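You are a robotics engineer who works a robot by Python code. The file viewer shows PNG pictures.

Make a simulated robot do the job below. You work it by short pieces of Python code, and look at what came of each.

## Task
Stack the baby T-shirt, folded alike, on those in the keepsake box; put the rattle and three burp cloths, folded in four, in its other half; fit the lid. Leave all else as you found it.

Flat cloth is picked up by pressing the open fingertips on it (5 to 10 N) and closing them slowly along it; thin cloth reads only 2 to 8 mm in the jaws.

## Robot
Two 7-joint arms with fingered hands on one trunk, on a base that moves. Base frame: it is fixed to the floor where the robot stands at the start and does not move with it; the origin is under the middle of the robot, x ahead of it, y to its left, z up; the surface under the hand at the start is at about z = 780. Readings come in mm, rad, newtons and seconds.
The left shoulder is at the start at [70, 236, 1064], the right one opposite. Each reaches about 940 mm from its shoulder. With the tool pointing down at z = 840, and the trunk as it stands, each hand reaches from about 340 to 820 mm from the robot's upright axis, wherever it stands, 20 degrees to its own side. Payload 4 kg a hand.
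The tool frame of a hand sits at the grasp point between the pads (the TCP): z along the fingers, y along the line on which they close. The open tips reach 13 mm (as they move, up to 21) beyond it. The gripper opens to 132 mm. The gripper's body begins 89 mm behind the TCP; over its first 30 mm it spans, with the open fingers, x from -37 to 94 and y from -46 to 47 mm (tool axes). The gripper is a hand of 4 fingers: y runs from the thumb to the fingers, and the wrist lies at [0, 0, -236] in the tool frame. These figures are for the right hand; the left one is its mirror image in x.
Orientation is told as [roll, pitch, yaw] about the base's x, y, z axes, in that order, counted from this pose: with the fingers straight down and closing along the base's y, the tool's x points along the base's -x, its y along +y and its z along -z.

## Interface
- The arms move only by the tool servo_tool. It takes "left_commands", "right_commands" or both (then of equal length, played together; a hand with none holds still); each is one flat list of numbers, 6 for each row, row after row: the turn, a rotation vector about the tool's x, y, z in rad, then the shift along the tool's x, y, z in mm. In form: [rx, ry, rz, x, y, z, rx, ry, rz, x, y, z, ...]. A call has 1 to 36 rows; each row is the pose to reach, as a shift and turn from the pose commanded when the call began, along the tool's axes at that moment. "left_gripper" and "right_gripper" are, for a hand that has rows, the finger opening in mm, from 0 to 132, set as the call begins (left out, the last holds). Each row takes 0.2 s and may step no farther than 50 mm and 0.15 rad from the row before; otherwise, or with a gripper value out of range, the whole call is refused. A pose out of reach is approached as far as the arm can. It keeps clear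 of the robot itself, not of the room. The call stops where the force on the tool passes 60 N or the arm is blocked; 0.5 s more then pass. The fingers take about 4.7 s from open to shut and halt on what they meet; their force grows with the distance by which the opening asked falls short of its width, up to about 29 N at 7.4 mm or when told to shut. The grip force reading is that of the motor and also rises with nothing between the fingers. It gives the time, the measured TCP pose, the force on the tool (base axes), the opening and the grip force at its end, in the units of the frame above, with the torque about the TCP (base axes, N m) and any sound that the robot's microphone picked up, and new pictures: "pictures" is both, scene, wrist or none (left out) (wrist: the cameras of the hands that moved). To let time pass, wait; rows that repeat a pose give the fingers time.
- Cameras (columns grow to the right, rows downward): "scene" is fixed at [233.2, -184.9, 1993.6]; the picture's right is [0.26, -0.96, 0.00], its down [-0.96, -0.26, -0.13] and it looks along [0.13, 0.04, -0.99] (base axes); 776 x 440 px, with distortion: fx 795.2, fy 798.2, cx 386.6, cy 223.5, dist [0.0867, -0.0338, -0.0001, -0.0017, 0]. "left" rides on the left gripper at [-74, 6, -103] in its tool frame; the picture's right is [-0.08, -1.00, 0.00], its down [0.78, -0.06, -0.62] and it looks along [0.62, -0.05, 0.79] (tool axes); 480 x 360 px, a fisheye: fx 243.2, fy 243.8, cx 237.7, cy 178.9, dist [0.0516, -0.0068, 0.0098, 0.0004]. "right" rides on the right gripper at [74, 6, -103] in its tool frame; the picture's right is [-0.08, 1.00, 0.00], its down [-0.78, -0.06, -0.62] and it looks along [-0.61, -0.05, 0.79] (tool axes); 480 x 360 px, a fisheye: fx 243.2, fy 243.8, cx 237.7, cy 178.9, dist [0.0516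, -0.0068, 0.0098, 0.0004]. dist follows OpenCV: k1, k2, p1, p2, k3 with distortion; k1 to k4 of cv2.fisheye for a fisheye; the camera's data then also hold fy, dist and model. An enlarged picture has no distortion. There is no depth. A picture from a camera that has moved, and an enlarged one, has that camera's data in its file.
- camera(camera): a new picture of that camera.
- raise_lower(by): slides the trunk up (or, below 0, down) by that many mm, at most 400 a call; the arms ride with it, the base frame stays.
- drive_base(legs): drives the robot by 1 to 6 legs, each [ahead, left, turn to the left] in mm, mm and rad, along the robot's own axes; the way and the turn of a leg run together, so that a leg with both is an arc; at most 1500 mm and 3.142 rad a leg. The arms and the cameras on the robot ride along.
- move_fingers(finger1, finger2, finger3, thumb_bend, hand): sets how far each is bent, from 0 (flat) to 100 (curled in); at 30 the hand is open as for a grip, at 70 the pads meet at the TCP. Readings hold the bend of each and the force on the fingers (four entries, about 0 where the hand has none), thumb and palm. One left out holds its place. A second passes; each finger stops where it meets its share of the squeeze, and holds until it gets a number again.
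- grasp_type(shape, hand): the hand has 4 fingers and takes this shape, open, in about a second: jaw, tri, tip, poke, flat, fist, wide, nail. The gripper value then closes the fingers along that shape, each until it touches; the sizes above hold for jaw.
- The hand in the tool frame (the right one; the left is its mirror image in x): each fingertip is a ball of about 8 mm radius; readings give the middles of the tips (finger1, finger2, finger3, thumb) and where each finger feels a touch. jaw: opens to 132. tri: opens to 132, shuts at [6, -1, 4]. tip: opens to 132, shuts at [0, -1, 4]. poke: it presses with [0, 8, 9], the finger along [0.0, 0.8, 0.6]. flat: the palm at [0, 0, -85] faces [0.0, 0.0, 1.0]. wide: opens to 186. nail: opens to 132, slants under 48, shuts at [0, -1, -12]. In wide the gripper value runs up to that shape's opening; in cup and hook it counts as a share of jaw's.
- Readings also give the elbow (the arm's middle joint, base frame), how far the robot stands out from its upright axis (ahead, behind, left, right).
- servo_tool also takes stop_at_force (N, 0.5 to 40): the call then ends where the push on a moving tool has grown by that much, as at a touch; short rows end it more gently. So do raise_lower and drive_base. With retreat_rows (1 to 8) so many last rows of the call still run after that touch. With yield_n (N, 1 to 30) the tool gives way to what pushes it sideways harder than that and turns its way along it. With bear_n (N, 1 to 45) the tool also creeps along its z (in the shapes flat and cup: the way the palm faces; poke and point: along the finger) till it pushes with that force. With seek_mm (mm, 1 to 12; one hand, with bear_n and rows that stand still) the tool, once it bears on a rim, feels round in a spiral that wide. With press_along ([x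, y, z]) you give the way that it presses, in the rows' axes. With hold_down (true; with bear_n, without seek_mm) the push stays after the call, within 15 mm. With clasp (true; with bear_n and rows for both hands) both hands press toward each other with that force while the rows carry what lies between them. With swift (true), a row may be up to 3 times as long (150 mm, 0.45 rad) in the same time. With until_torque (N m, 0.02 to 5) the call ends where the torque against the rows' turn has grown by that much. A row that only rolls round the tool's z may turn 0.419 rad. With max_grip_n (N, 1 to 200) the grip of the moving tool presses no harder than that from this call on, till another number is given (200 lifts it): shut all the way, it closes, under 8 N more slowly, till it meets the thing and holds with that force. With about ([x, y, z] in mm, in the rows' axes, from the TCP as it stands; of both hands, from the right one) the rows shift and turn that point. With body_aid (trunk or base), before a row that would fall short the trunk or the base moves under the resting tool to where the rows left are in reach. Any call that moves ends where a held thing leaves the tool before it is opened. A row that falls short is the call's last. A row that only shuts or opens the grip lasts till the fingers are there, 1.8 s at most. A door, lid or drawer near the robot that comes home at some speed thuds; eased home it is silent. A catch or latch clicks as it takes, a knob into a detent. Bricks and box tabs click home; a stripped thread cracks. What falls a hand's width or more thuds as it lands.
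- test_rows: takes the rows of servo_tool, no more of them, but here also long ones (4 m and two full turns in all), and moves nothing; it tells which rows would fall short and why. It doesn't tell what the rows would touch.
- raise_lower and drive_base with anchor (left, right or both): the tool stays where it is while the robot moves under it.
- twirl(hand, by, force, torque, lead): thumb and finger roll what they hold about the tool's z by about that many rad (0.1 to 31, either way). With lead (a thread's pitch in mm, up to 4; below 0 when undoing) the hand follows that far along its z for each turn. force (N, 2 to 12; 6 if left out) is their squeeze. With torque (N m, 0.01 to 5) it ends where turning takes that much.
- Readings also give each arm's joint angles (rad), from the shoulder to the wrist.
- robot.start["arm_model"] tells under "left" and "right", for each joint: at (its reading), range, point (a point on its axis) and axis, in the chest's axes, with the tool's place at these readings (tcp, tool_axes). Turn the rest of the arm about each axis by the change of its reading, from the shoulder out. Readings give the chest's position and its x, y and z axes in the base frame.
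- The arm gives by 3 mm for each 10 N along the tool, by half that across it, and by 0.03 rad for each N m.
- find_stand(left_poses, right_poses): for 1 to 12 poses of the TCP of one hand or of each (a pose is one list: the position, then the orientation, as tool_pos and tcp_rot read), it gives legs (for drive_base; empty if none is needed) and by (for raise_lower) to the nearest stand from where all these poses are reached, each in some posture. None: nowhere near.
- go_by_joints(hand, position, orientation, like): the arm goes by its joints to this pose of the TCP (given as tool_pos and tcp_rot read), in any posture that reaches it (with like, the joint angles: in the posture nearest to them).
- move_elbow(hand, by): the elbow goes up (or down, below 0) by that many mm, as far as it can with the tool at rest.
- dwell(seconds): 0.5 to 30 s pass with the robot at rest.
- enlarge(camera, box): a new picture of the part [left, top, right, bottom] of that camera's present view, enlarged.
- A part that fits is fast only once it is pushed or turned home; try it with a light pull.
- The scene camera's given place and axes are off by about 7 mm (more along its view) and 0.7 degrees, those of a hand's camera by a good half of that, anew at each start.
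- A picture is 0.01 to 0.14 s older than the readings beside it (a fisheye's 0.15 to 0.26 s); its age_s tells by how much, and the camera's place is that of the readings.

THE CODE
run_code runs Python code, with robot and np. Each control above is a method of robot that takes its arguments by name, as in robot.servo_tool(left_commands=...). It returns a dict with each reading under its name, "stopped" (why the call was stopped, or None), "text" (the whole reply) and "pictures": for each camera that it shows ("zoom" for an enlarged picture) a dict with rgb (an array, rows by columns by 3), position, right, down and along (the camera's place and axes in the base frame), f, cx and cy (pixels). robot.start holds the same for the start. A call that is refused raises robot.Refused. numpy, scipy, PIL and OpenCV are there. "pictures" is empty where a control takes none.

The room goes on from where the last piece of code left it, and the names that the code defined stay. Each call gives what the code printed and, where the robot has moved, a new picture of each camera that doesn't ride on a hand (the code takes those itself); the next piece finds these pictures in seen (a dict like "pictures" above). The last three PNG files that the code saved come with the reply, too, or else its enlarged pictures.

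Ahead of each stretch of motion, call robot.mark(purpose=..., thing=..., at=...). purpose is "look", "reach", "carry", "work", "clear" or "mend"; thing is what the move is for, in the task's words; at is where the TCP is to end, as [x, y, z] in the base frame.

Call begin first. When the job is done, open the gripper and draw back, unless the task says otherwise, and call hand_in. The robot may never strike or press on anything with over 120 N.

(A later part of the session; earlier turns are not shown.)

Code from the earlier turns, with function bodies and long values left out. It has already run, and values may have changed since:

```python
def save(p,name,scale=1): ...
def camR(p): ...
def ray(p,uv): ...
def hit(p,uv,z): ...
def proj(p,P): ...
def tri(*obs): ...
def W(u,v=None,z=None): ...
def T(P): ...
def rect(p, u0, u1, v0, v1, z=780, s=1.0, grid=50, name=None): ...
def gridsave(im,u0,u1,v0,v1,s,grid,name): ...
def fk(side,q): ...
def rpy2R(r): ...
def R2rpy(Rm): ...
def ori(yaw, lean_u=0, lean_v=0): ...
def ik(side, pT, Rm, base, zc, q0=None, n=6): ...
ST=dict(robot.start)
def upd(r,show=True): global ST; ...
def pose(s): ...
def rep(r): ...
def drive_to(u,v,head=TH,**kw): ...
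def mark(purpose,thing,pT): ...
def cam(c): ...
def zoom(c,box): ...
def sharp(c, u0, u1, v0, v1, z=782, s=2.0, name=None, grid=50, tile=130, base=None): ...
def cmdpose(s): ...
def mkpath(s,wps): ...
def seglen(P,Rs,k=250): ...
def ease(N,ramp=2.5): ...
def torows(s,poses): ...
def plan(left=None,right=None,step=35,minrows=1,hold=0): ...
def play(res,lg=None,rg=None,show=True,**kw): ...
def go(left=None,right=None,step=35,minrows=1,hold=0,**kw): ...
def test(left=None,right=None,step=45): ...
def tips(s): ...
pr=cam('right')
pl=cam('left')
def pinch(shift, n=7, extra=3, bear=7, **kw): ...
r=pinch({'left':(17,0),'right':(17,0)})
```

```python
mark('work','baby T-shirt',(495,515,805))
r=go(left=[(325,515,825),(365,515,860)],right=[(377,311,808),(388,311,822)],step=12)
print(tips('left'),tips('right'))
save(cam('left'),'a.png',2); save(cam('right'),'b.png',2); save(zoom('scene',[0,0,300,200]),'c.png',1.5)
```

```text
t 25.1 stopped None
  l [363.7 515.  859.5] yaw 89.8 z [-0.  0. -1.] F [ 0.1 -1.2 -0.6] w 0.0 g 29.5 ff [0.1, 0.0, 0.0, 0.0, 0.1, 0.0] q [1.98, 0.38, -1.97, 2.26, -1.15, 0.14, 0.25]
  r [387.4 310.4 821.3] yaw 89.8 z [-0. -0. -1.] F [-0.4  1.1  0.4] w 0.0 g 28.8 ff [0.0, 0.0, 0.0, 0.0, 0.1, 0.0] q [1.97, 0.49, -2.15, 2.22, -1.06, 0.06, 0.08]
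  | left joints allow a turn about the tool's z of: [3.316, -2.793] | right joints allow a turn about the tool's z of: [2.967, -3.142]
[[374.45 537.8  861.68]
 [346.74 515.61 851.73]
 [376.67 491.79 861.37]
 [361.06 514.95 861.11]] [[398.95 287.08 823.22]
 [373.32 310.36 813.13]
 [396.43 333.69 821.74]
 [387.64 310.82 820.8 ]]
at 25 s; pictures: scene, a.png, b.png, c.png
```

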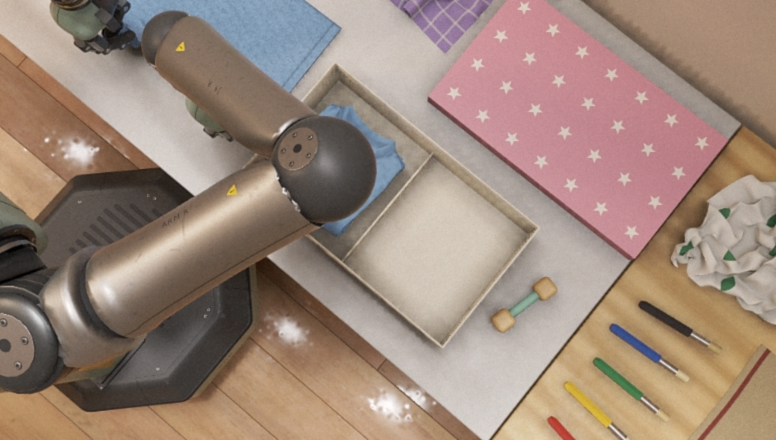

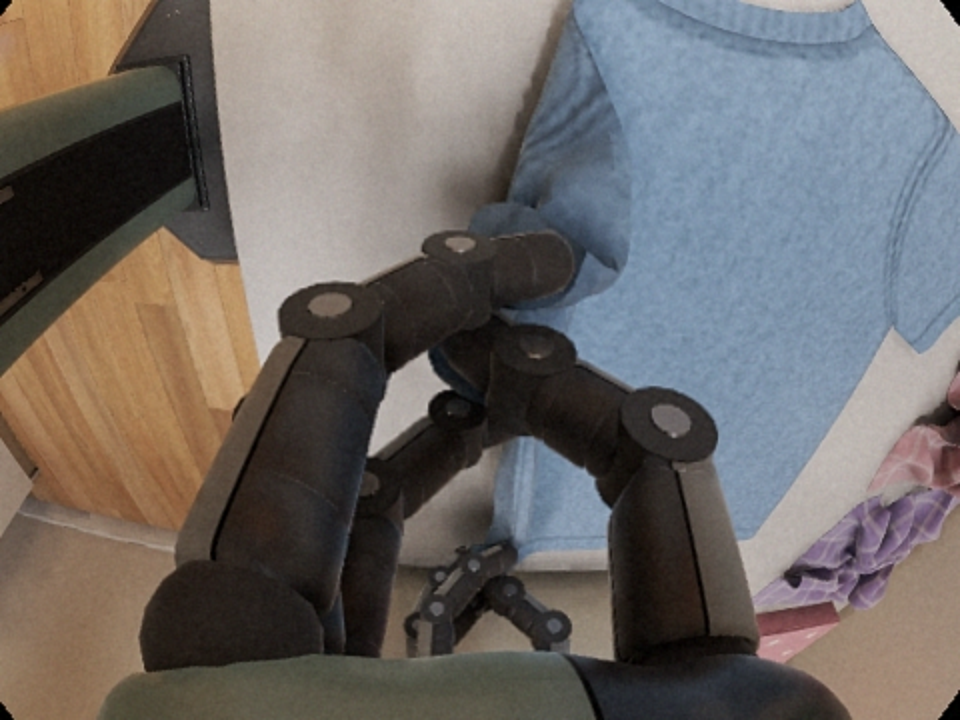

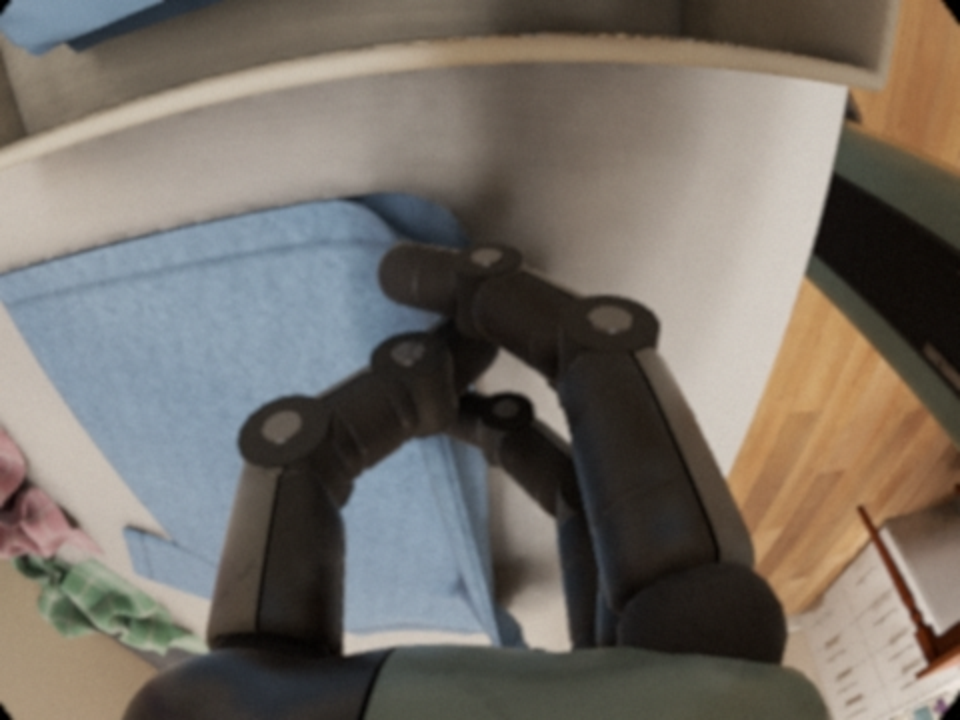

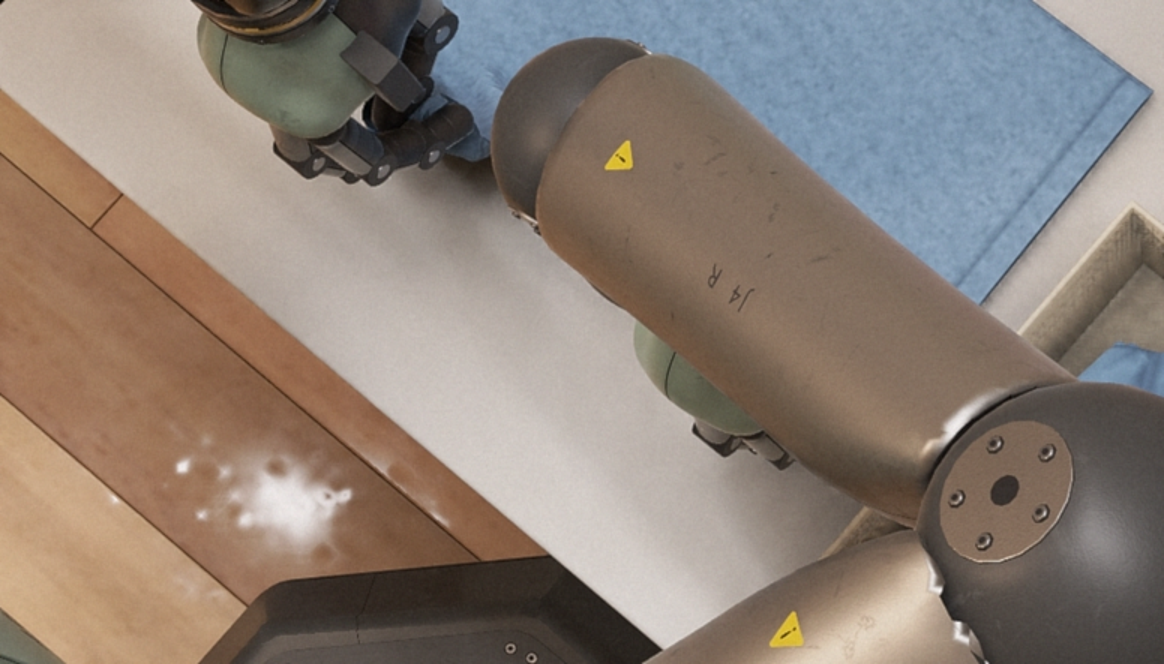

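```python
r=go(left=[((410,514,875),ori(90,5)),((465,514,855),ori(90,13)),((505,514,818),ori(90,20))],
     right=[((410,312,830),ori(90,5)),((432,312,824),ori(90,13)),((450,312,812),ori(90,20))],step=14)
print(tips('left'),tips('right'))
save(cam('left'),'a.png',2); save(cam('right'),'b.png',2); A=sharp('scene',280,660,220,680,z=785,s=2.5,name='c.png')
```

```text
t 28.5 stopped None
  l [506.  514.5 818.9] yaw 90.2 z [-0.34  0.   -0.94] F [-0.1 -0.4 -0.3] w 0.0 g 29.2 ff [0.0, 0.1, 0.0, 0.0, 0.0, 0.0] q [1.83, 0.13, -2.2, 1.33, -1.19, 0.7, -0.42]
  r [449.7 311.1 811.8] yaw 90.3 z [-0.34  0.   -0.94] F [-0.2  0.2  0.3] w 0.0 g 29.2 ff [0.0, 0.0, 0.0, 0.0, 0.1, 0.0] q [1.88, 0.34, -2.2, 1.66, -1.13, 0.57, -0.32]
  | left joints allow a turn about the tool's z of: [2.793, -3.491] | right joints allow a turn about the tool's z of: [3.316, -2.793]
[[518.87 537.73 817.16]
 [484.91 514.22 817.02]
 [520.22 490.93 815.68]
 [501.06 514.06 822.05]] [[462.72 288.99 809.12]
 [431.4  310.63 809.61]
 [461.97 334.19 808.66]
 [446.19 311.1  815.53]]
at 29 s; pictures: scene, a.png, b.png, c.png
```

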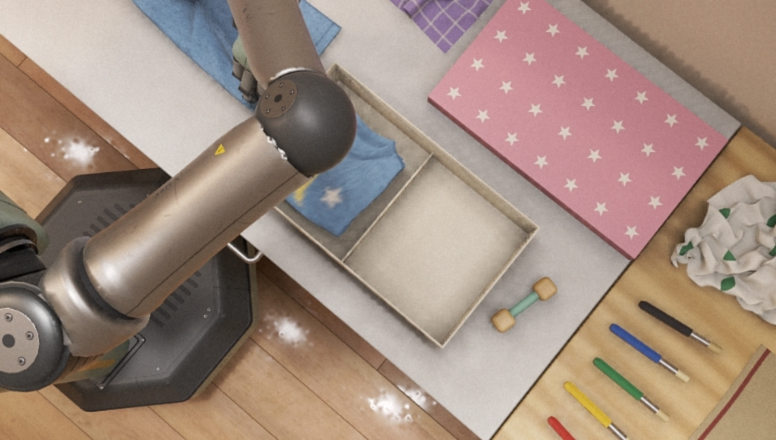

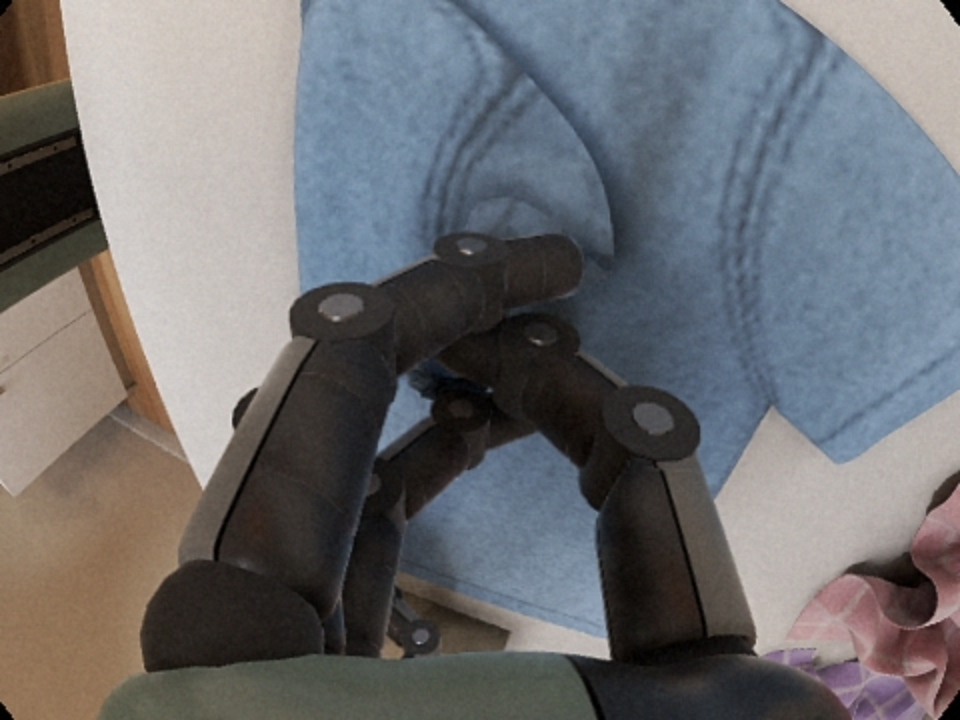

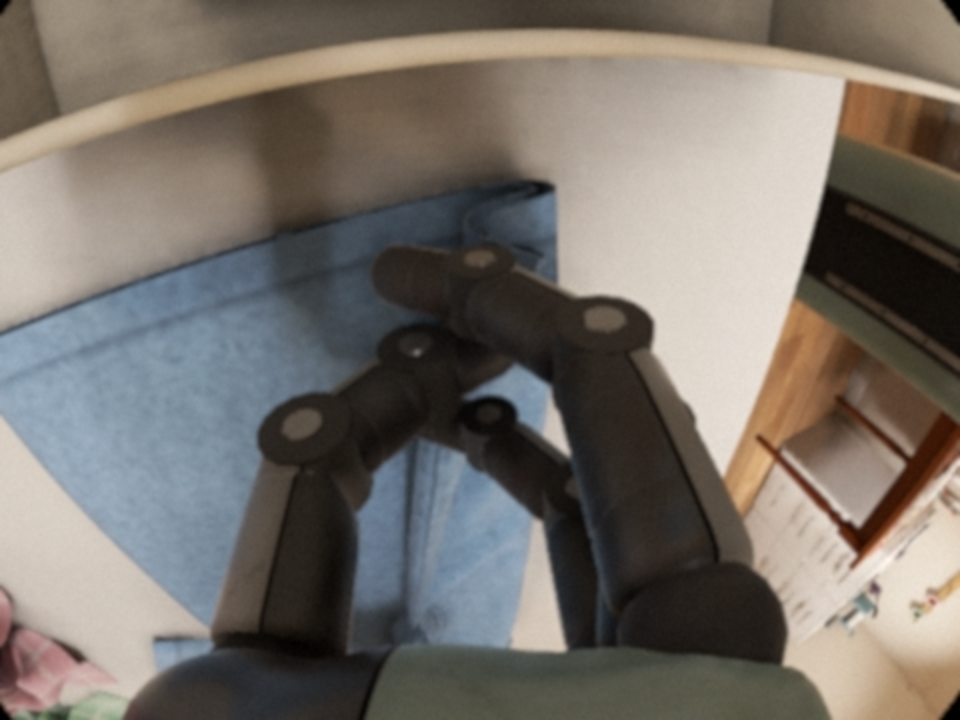

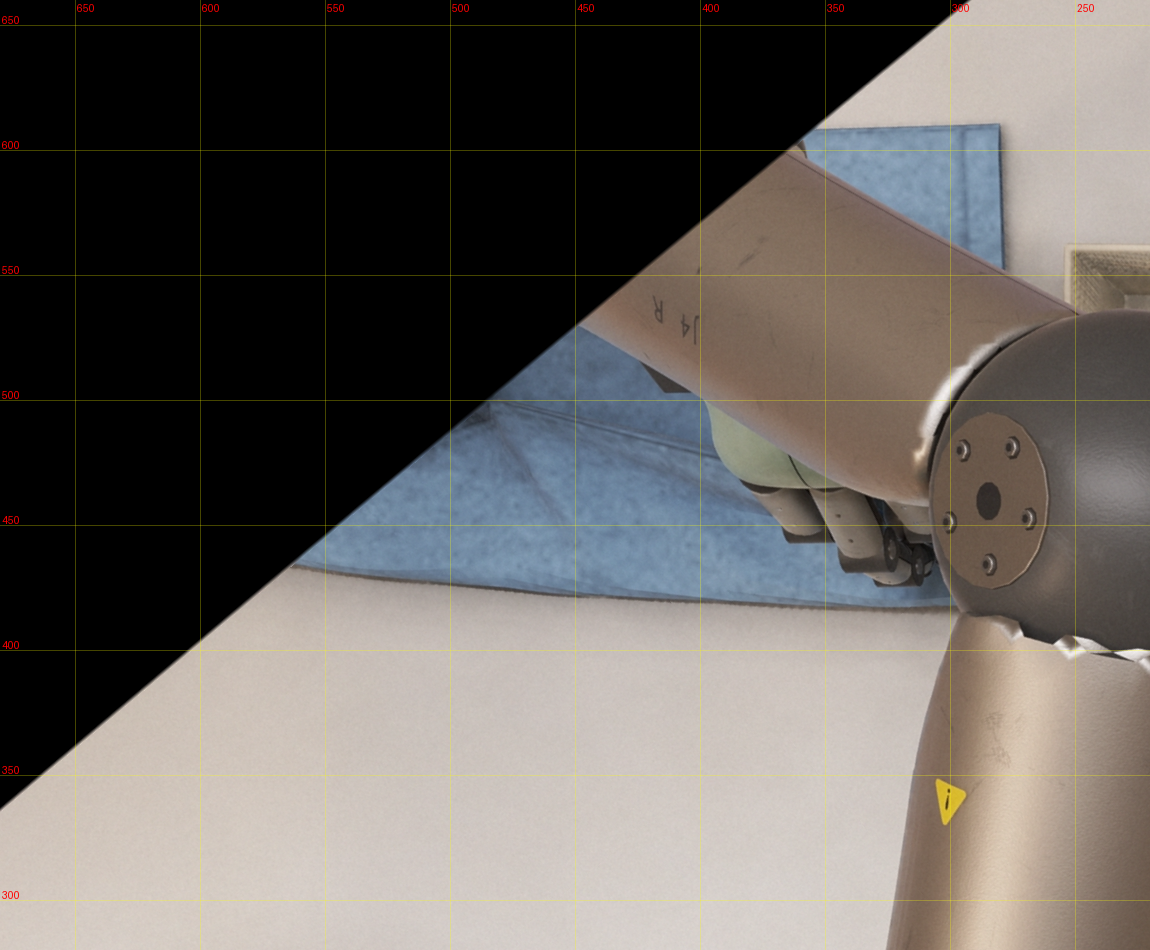

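```python
A=sharp('left',360,720,220,680,z=784,s=2.5,name='a.png'); B=sharp('right',360,720,220,680,z=784,s=2.5,name='b.png')
save(zoom('right',[150,60,330,240]),'c.png',1.5)
```

```text
at 29 s; pictures: a.png, b.png, c.png
```

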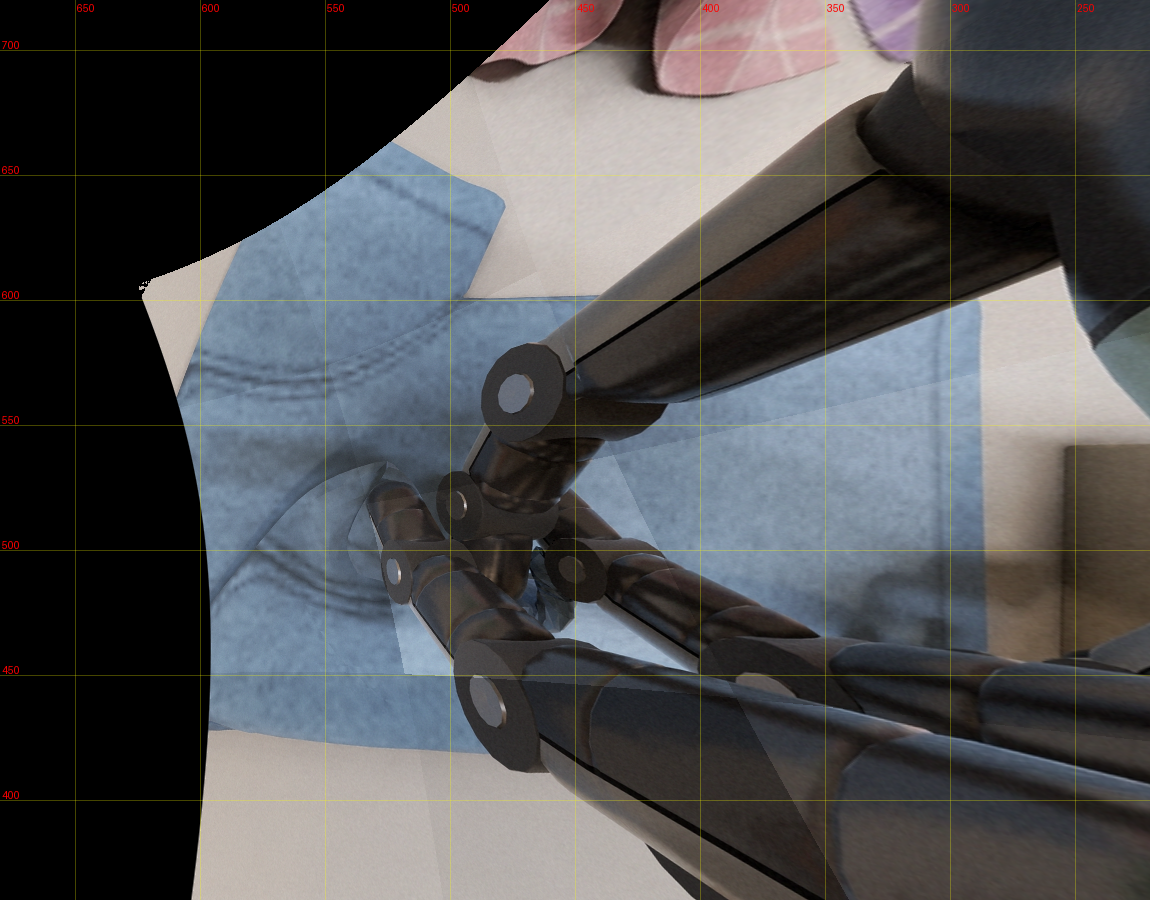

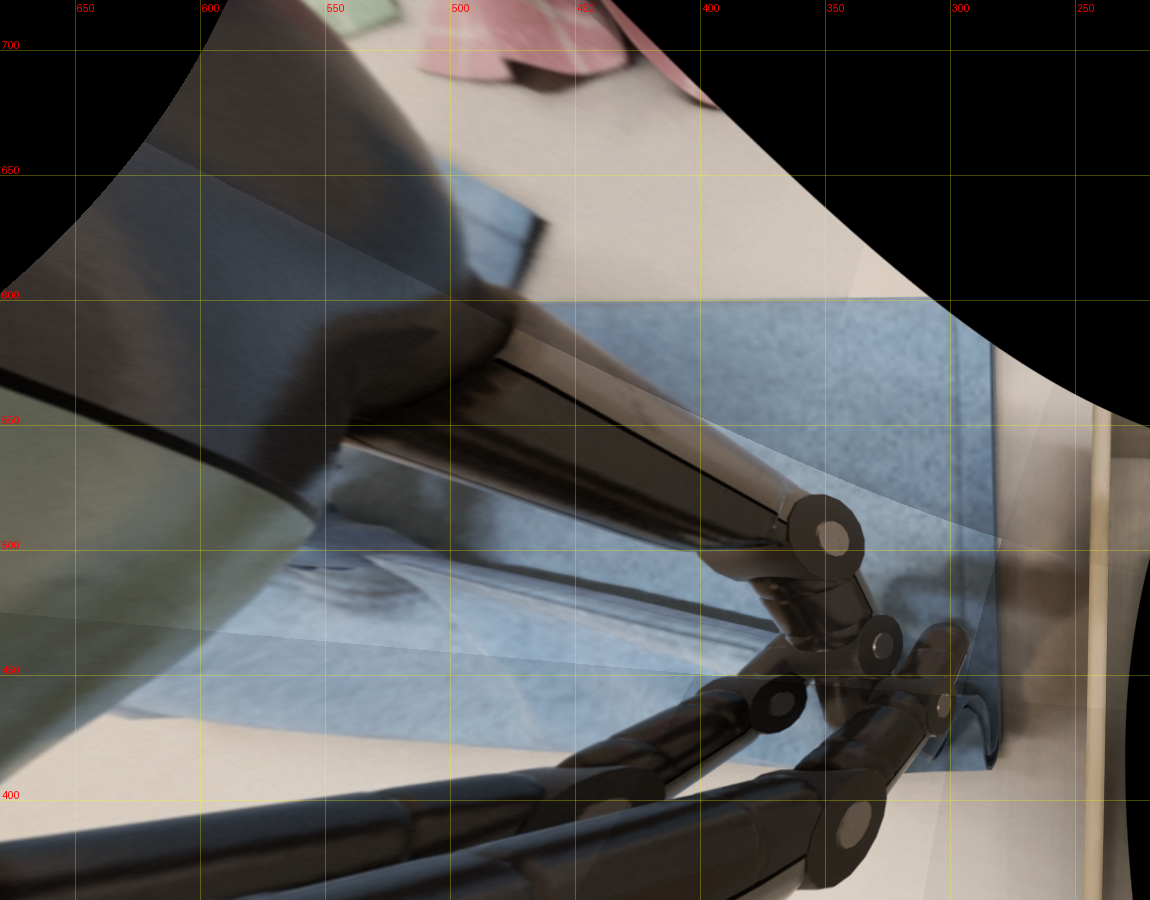

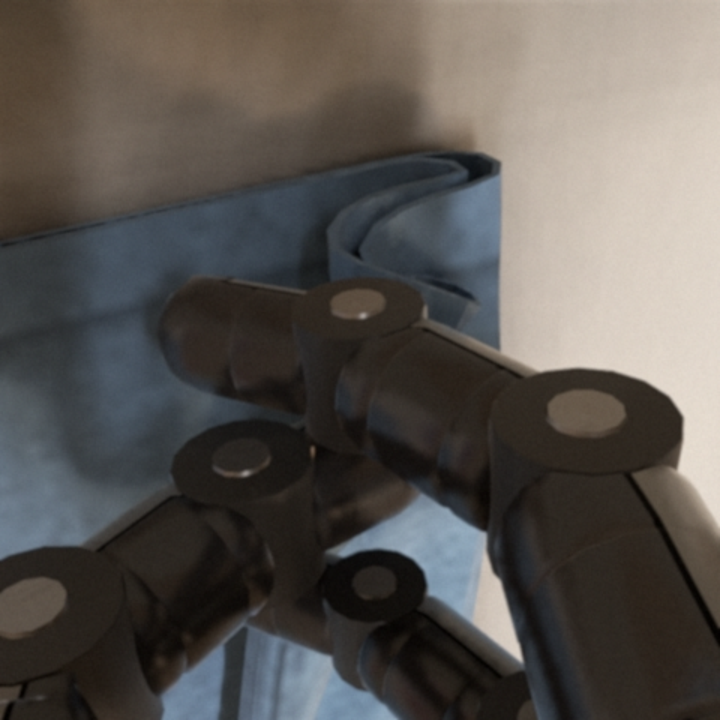

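```python
mark('mend','baby T-shirt',(460,516,812))
r=go(left=[((455,515,845),ori(90,12)),((400,516,848),ori(90,4)),((366,516,826),ori(90,0))],
     right=[((428,312,822),ori(90,12)),((402,312,822),ori(90,4)),((380,312,808),ori(90,0))],step=14)
save(cam('left'),'a.png',2); save(cam('right'),'b.png',2); A=sharp('left',300,720,220,680,z=784,s=2.2,name='c.png')
```

```text
t 32.1 stopped None
  l [365.2 516.5 826.1] yaw 90.0 z [-0. -0. -1.] F [ 0.3  0.3 -0.2] w 0.0 g 29.7 ff [0.1, 0.0, 0.1, 0.0, 0.1, 0.1] q [1.91, 0.37, -2.02, 2.22, -1.12, 0.06, 0.22]
  r [380.7 312.7 807.9] yaw 89.8 z [-0.01 -0.   -1.  ] F [-0.1  0.1  0.1] w 0.0 g 28.6 ff [0.0, 0.0, 0.1, 0.1, 0.0, 0.1] q [1.93, 0.48, -2.15, 2.22, -1.06, 0.03, 0.09]
  | left joints allow a turn about the tool's z of: [3.316, -2.793] | right joints allow a turn about the tool's z of: [2.967, -3.142]
at 32 s; pictures: scene, a.png, b.png, c.png
```

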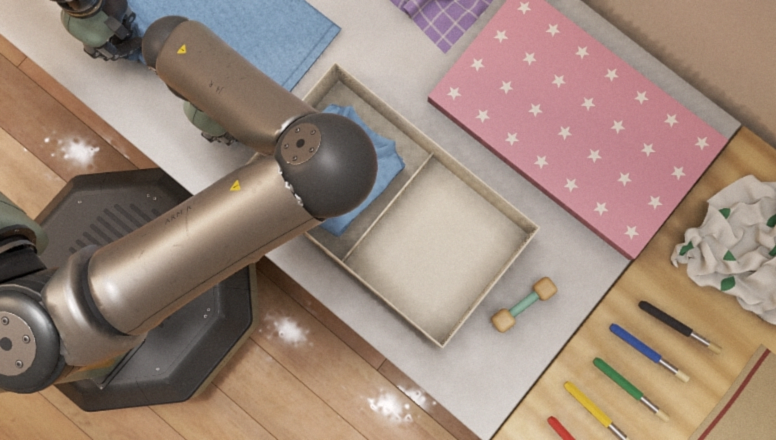

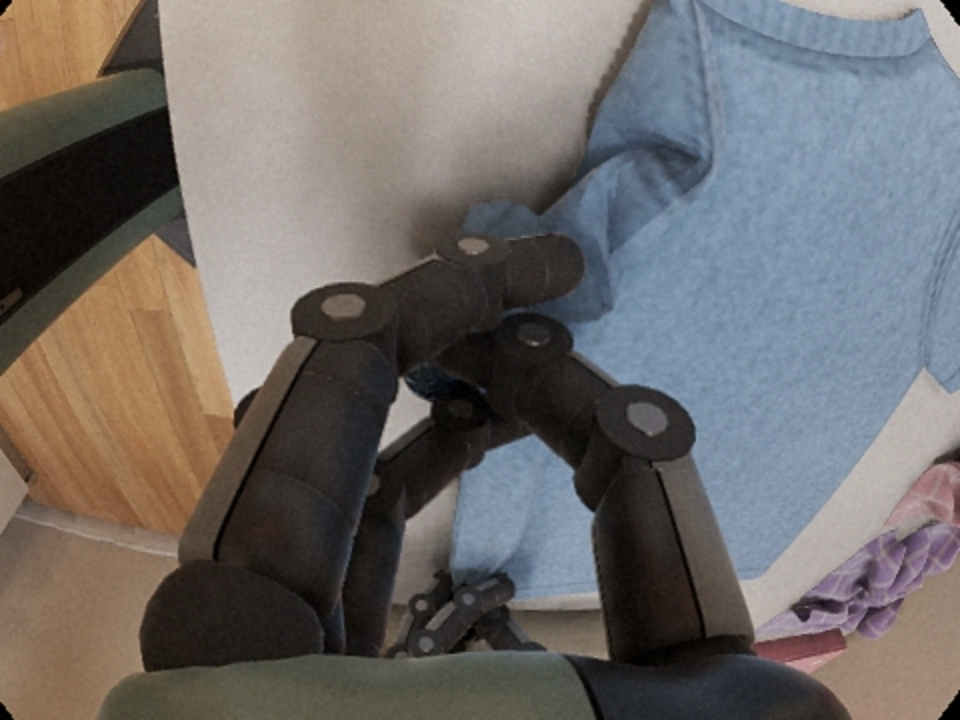

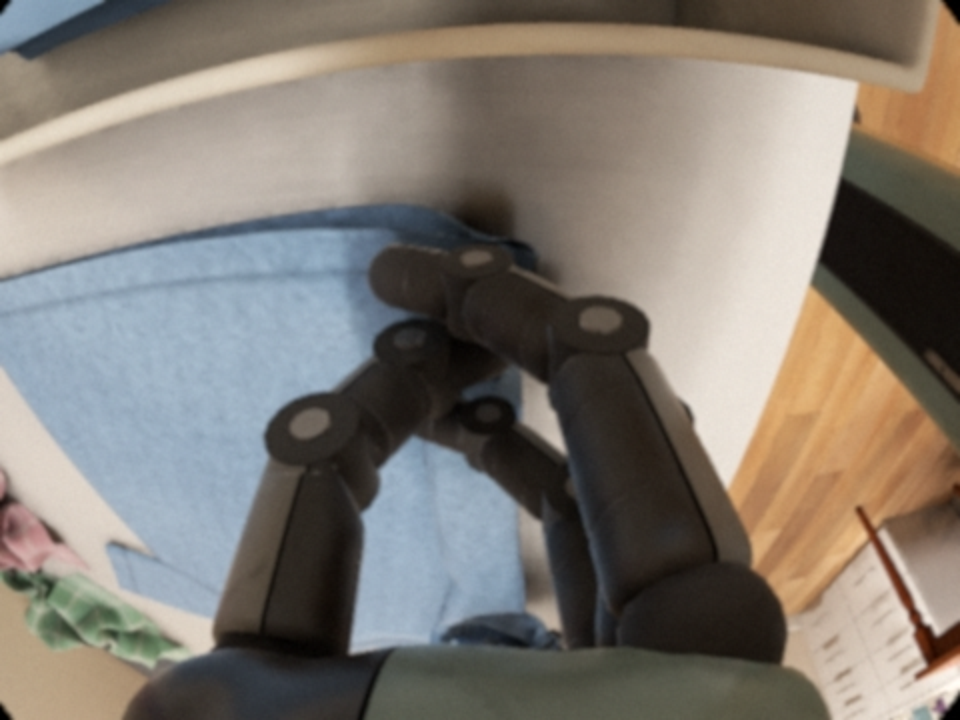

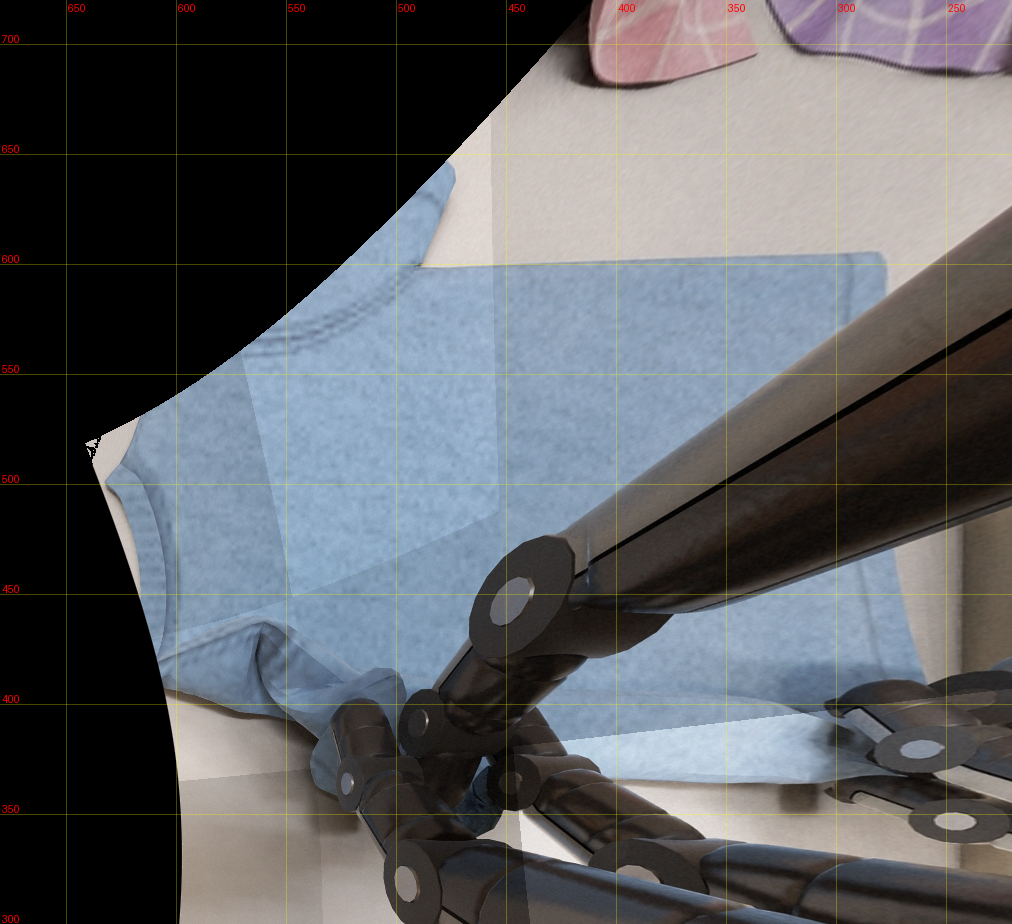

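```python
r=go(left=[(335,517,815),(318,517,798)],right=[(372,312,803),(367,312,798)],step=12,show=False)
r=go(left=[(298,517,797)],right=[(349,312,797)],minrows=9,hold=1,lg=44,rg=40)
r=go(left=[(298,517,840)],right=[(349,312,835)],step=15)
save(cam('left'),'a.png',2); save(cam('right'),'b.png',2); A=sharp('left',230,680,220,680,z=784,s=2.2,name='c.png')
```

```text
t 37.1 stopped None
  l [298.5 517.3 796.6] yaw 90.0 z [-0. -0. -1.] F [ 0.3  0.1 -0.1] w 27.3 g 0.2 ff [0.0, 0.0, 0.0, 0.0, 0.1, 0.0] q [1.84, 0.3, -2.05, 2.38, -1.11, -0.1, 0.42]
  r [348.6 312.  796.8] yaw 89.8 z [-0.01 -0.   -1.  ] F [ 0.  -0.1  0.5] w 26.8 g 0.2 ff [0.0, 0.0, 0.0, 0.0, 0.1, 0.1] q [1.92, 0.46, -2.17, 2.31, -1.04, -0.04, 0.17]
  | left joints allow a turn about the tool's z of: [3.491, -2.618] | right joints allow a turn about the tool's z of: [2.793, -3.142]
t 38.6 stopped None
  l [297.7 516.9 840.2] yaw 90.0 z [-0.01 -0.   -1.  ] F [-0.3 -0.1 -0.4] w 44.0 g 0.1 ff [0.1, 0.1, 0.0, 0.1, 0.1, 0.0] q [1.94, 0.33, -1.97, 2.44, -1.13, 0.03, 0.46]
  r [349.3 312.  834.7] yaw 89.8 z [-0.01 -0.   -1.  ] F [-0.3 -0.  -0.1] w 38.9 g 0.0 ff [0.0, 0.0, 0.1, 0.1, 0.1, 0.0] q [2.0, 0.5, -2.12, 2.35, -1.08, 0.05, 0.2]
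  | left joints allow a turn about the tool's z of: [3.491, -2.443] | right joints allow a turn about the tool's z of: [2.793, -3.142]
at 39 s; pictures: scene, a.png, b.png, c.png
```

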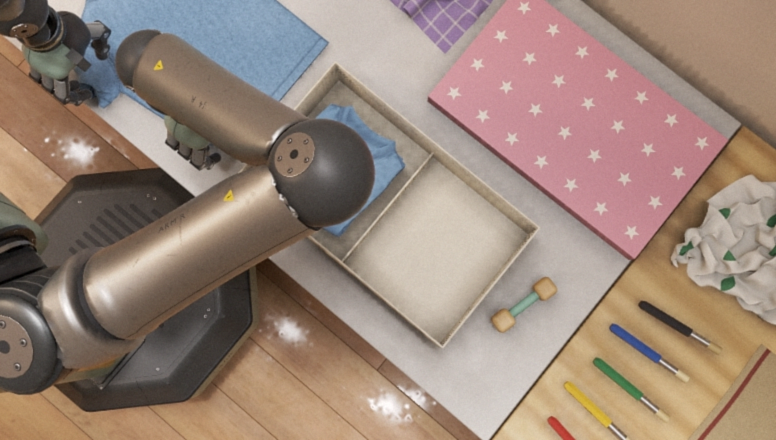

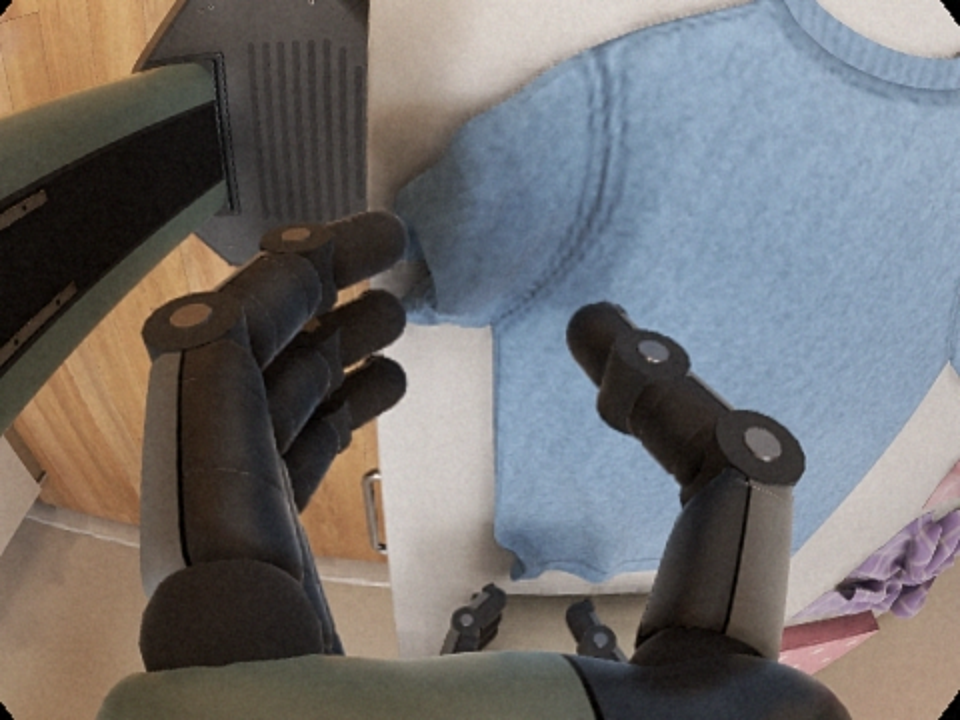

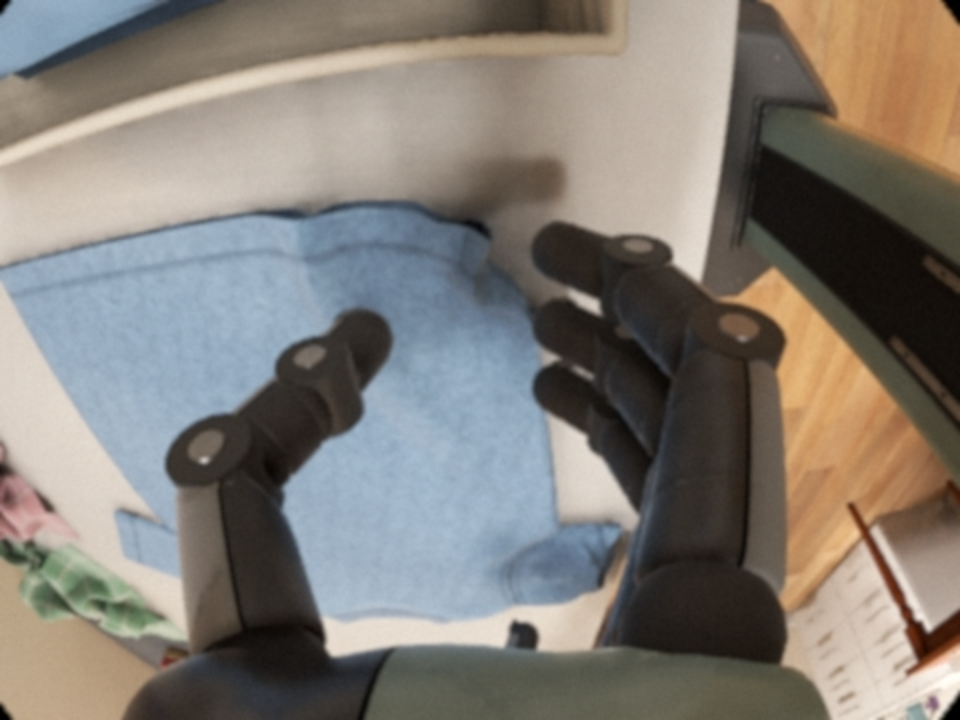

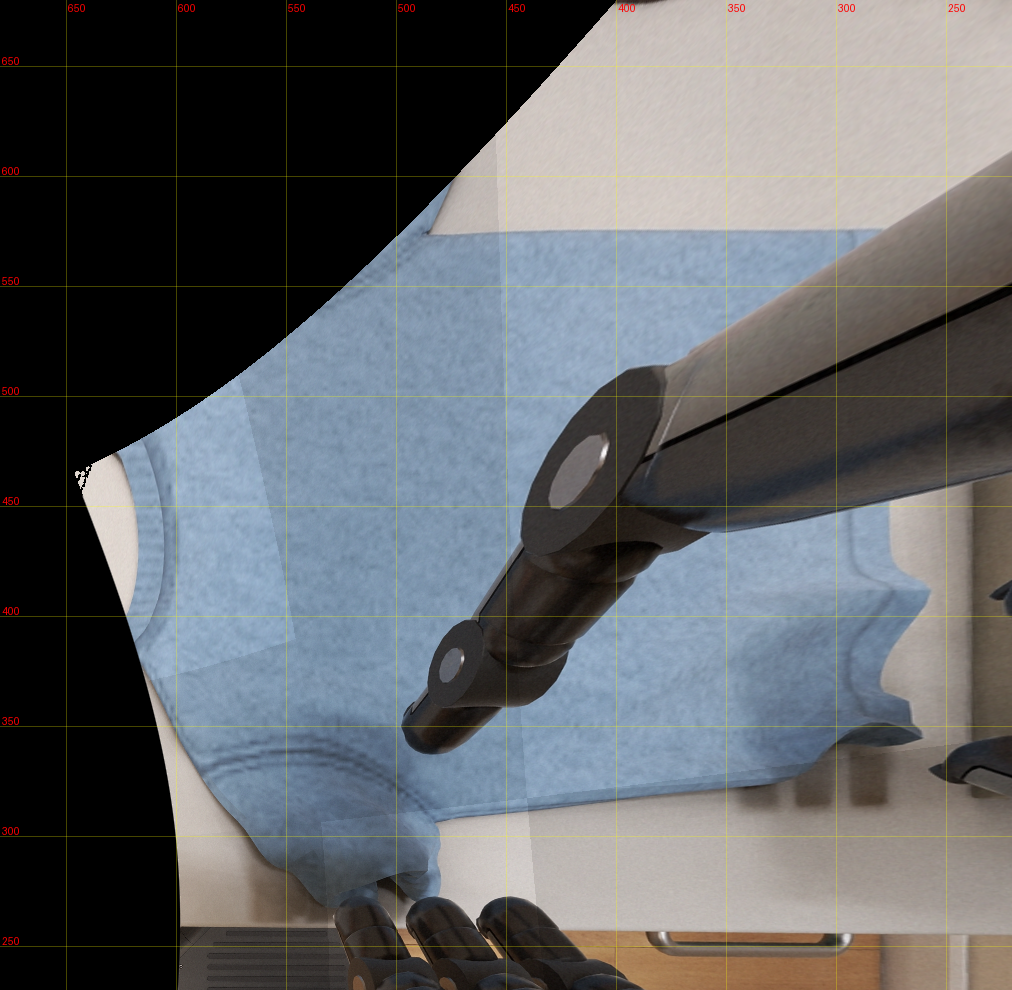

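```python
save(zoom('left',[160,30,320,190]),'a.png',2); save(zoom('right',[130,70,290,230]),'b.png',2); A=sharp('scene',230,620,220,680,z=784,s=2.5,name='c.png',tile=80)
```

```text
at 39 s; pictures: a.png, b.png, c.png
```

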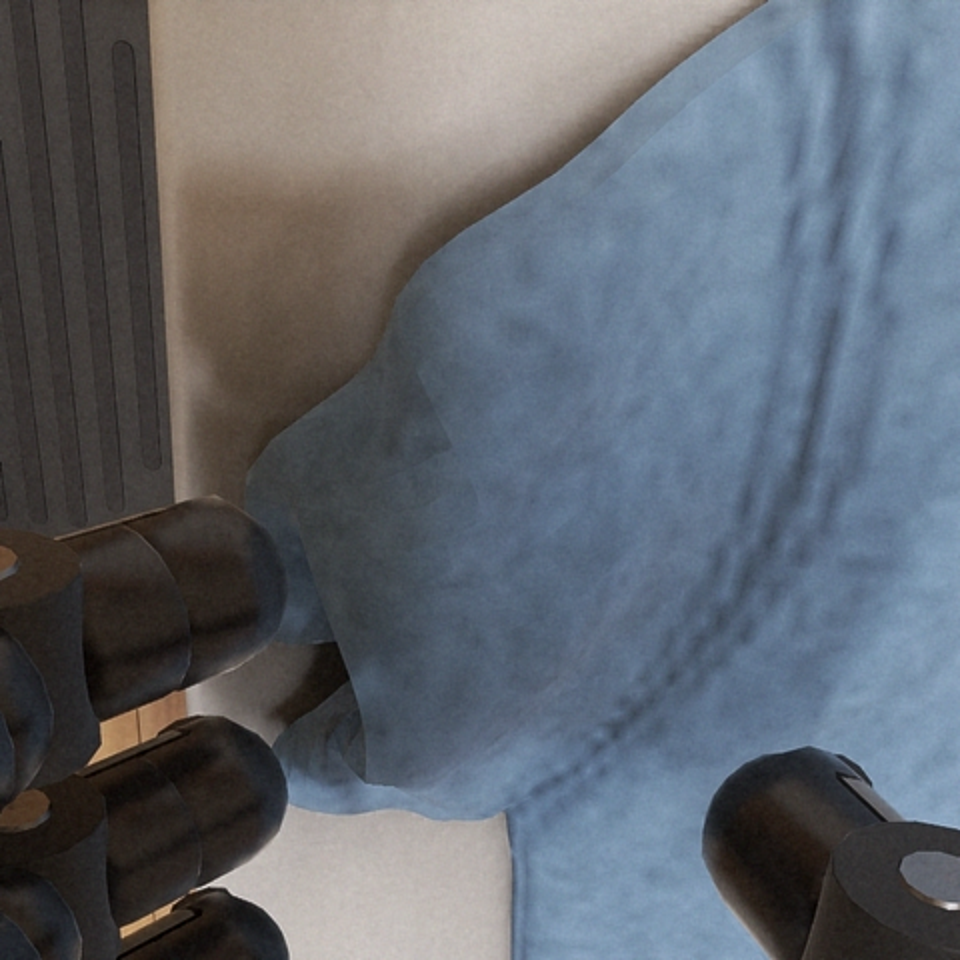

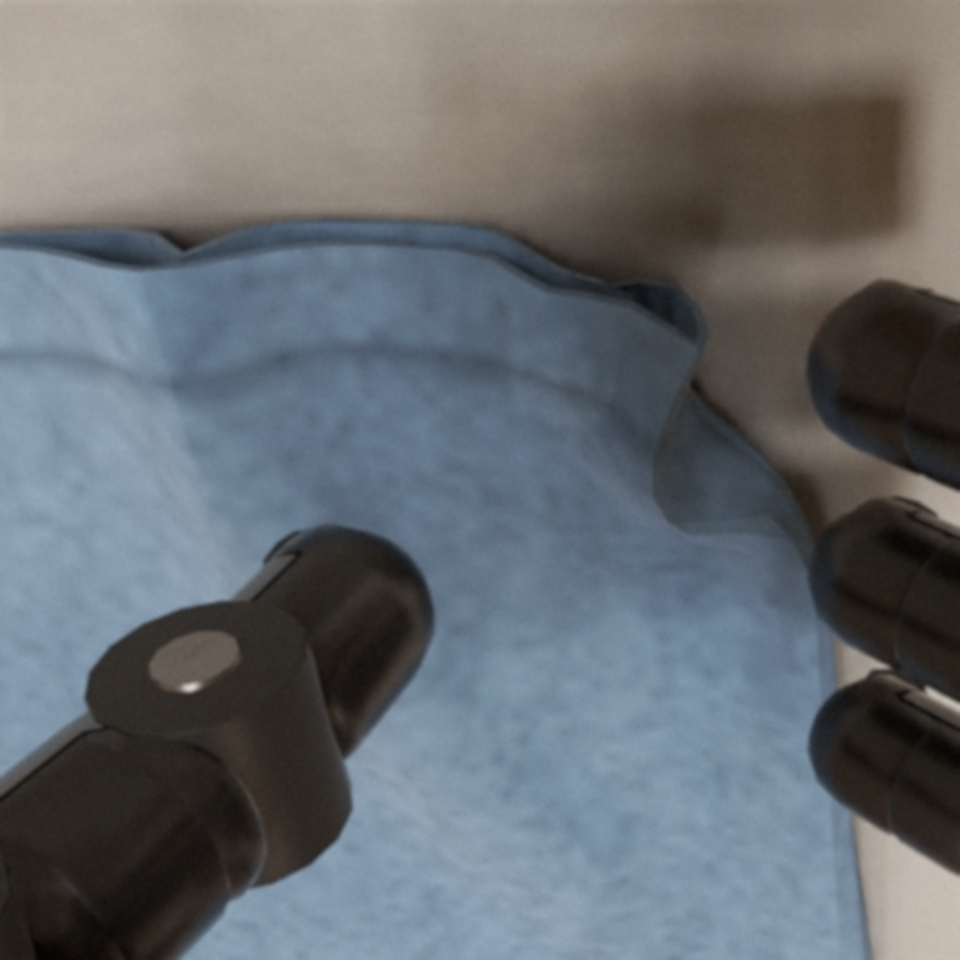

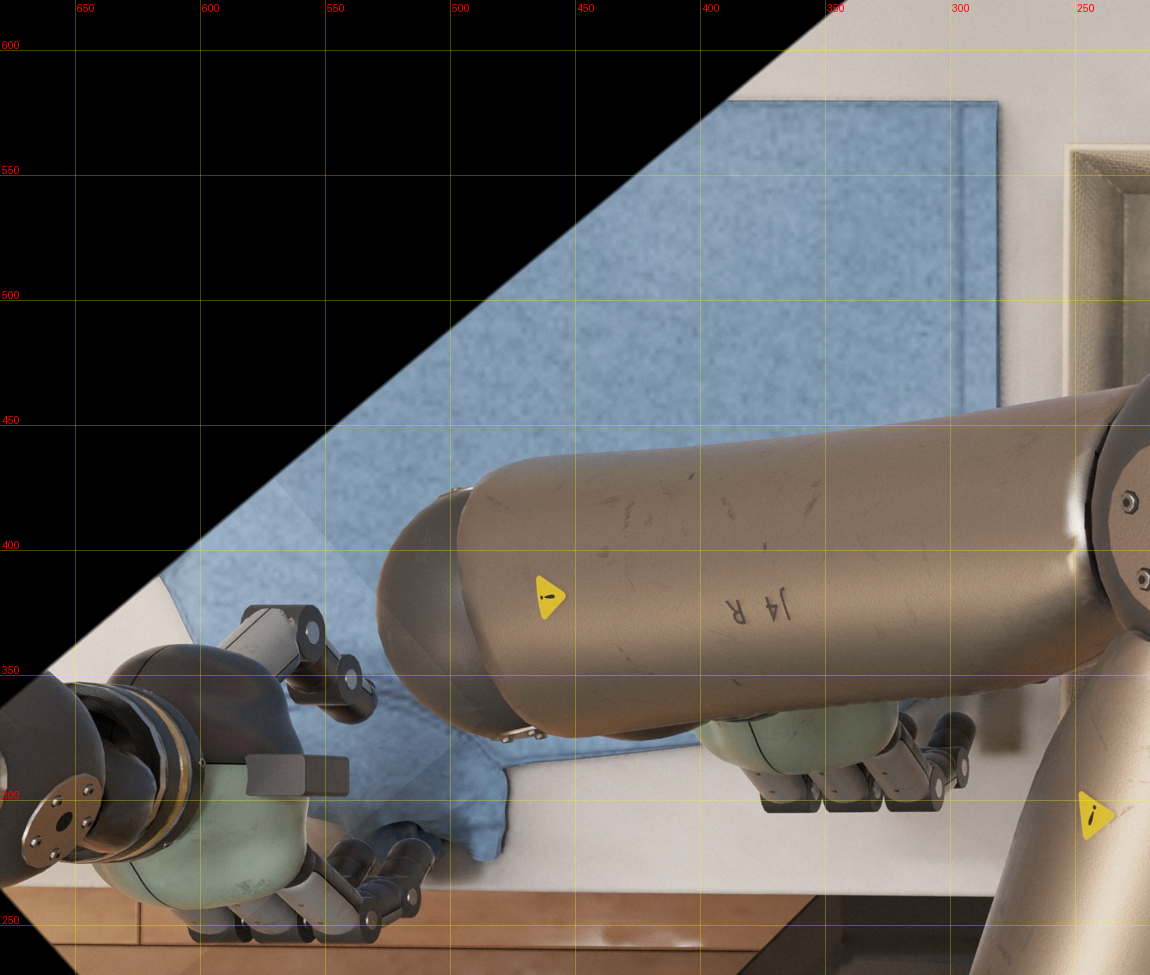

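```python
zl=zoom('left',[225,255,315,305]); zr=zoom('right',[130,70,290,230]); zr2=zoom('right',[240,245,330,315]); zl2=zoom('left',[160,30,320,190])
save(zl,'a.png',2); save(zr2,'b.png',2)
print(zl['rgb'].shape,zr['rgb'].shape)
```

```text
(480, 480, 3) (480, 480, 3)
at 39 s; pictures: a.png, b.png
```

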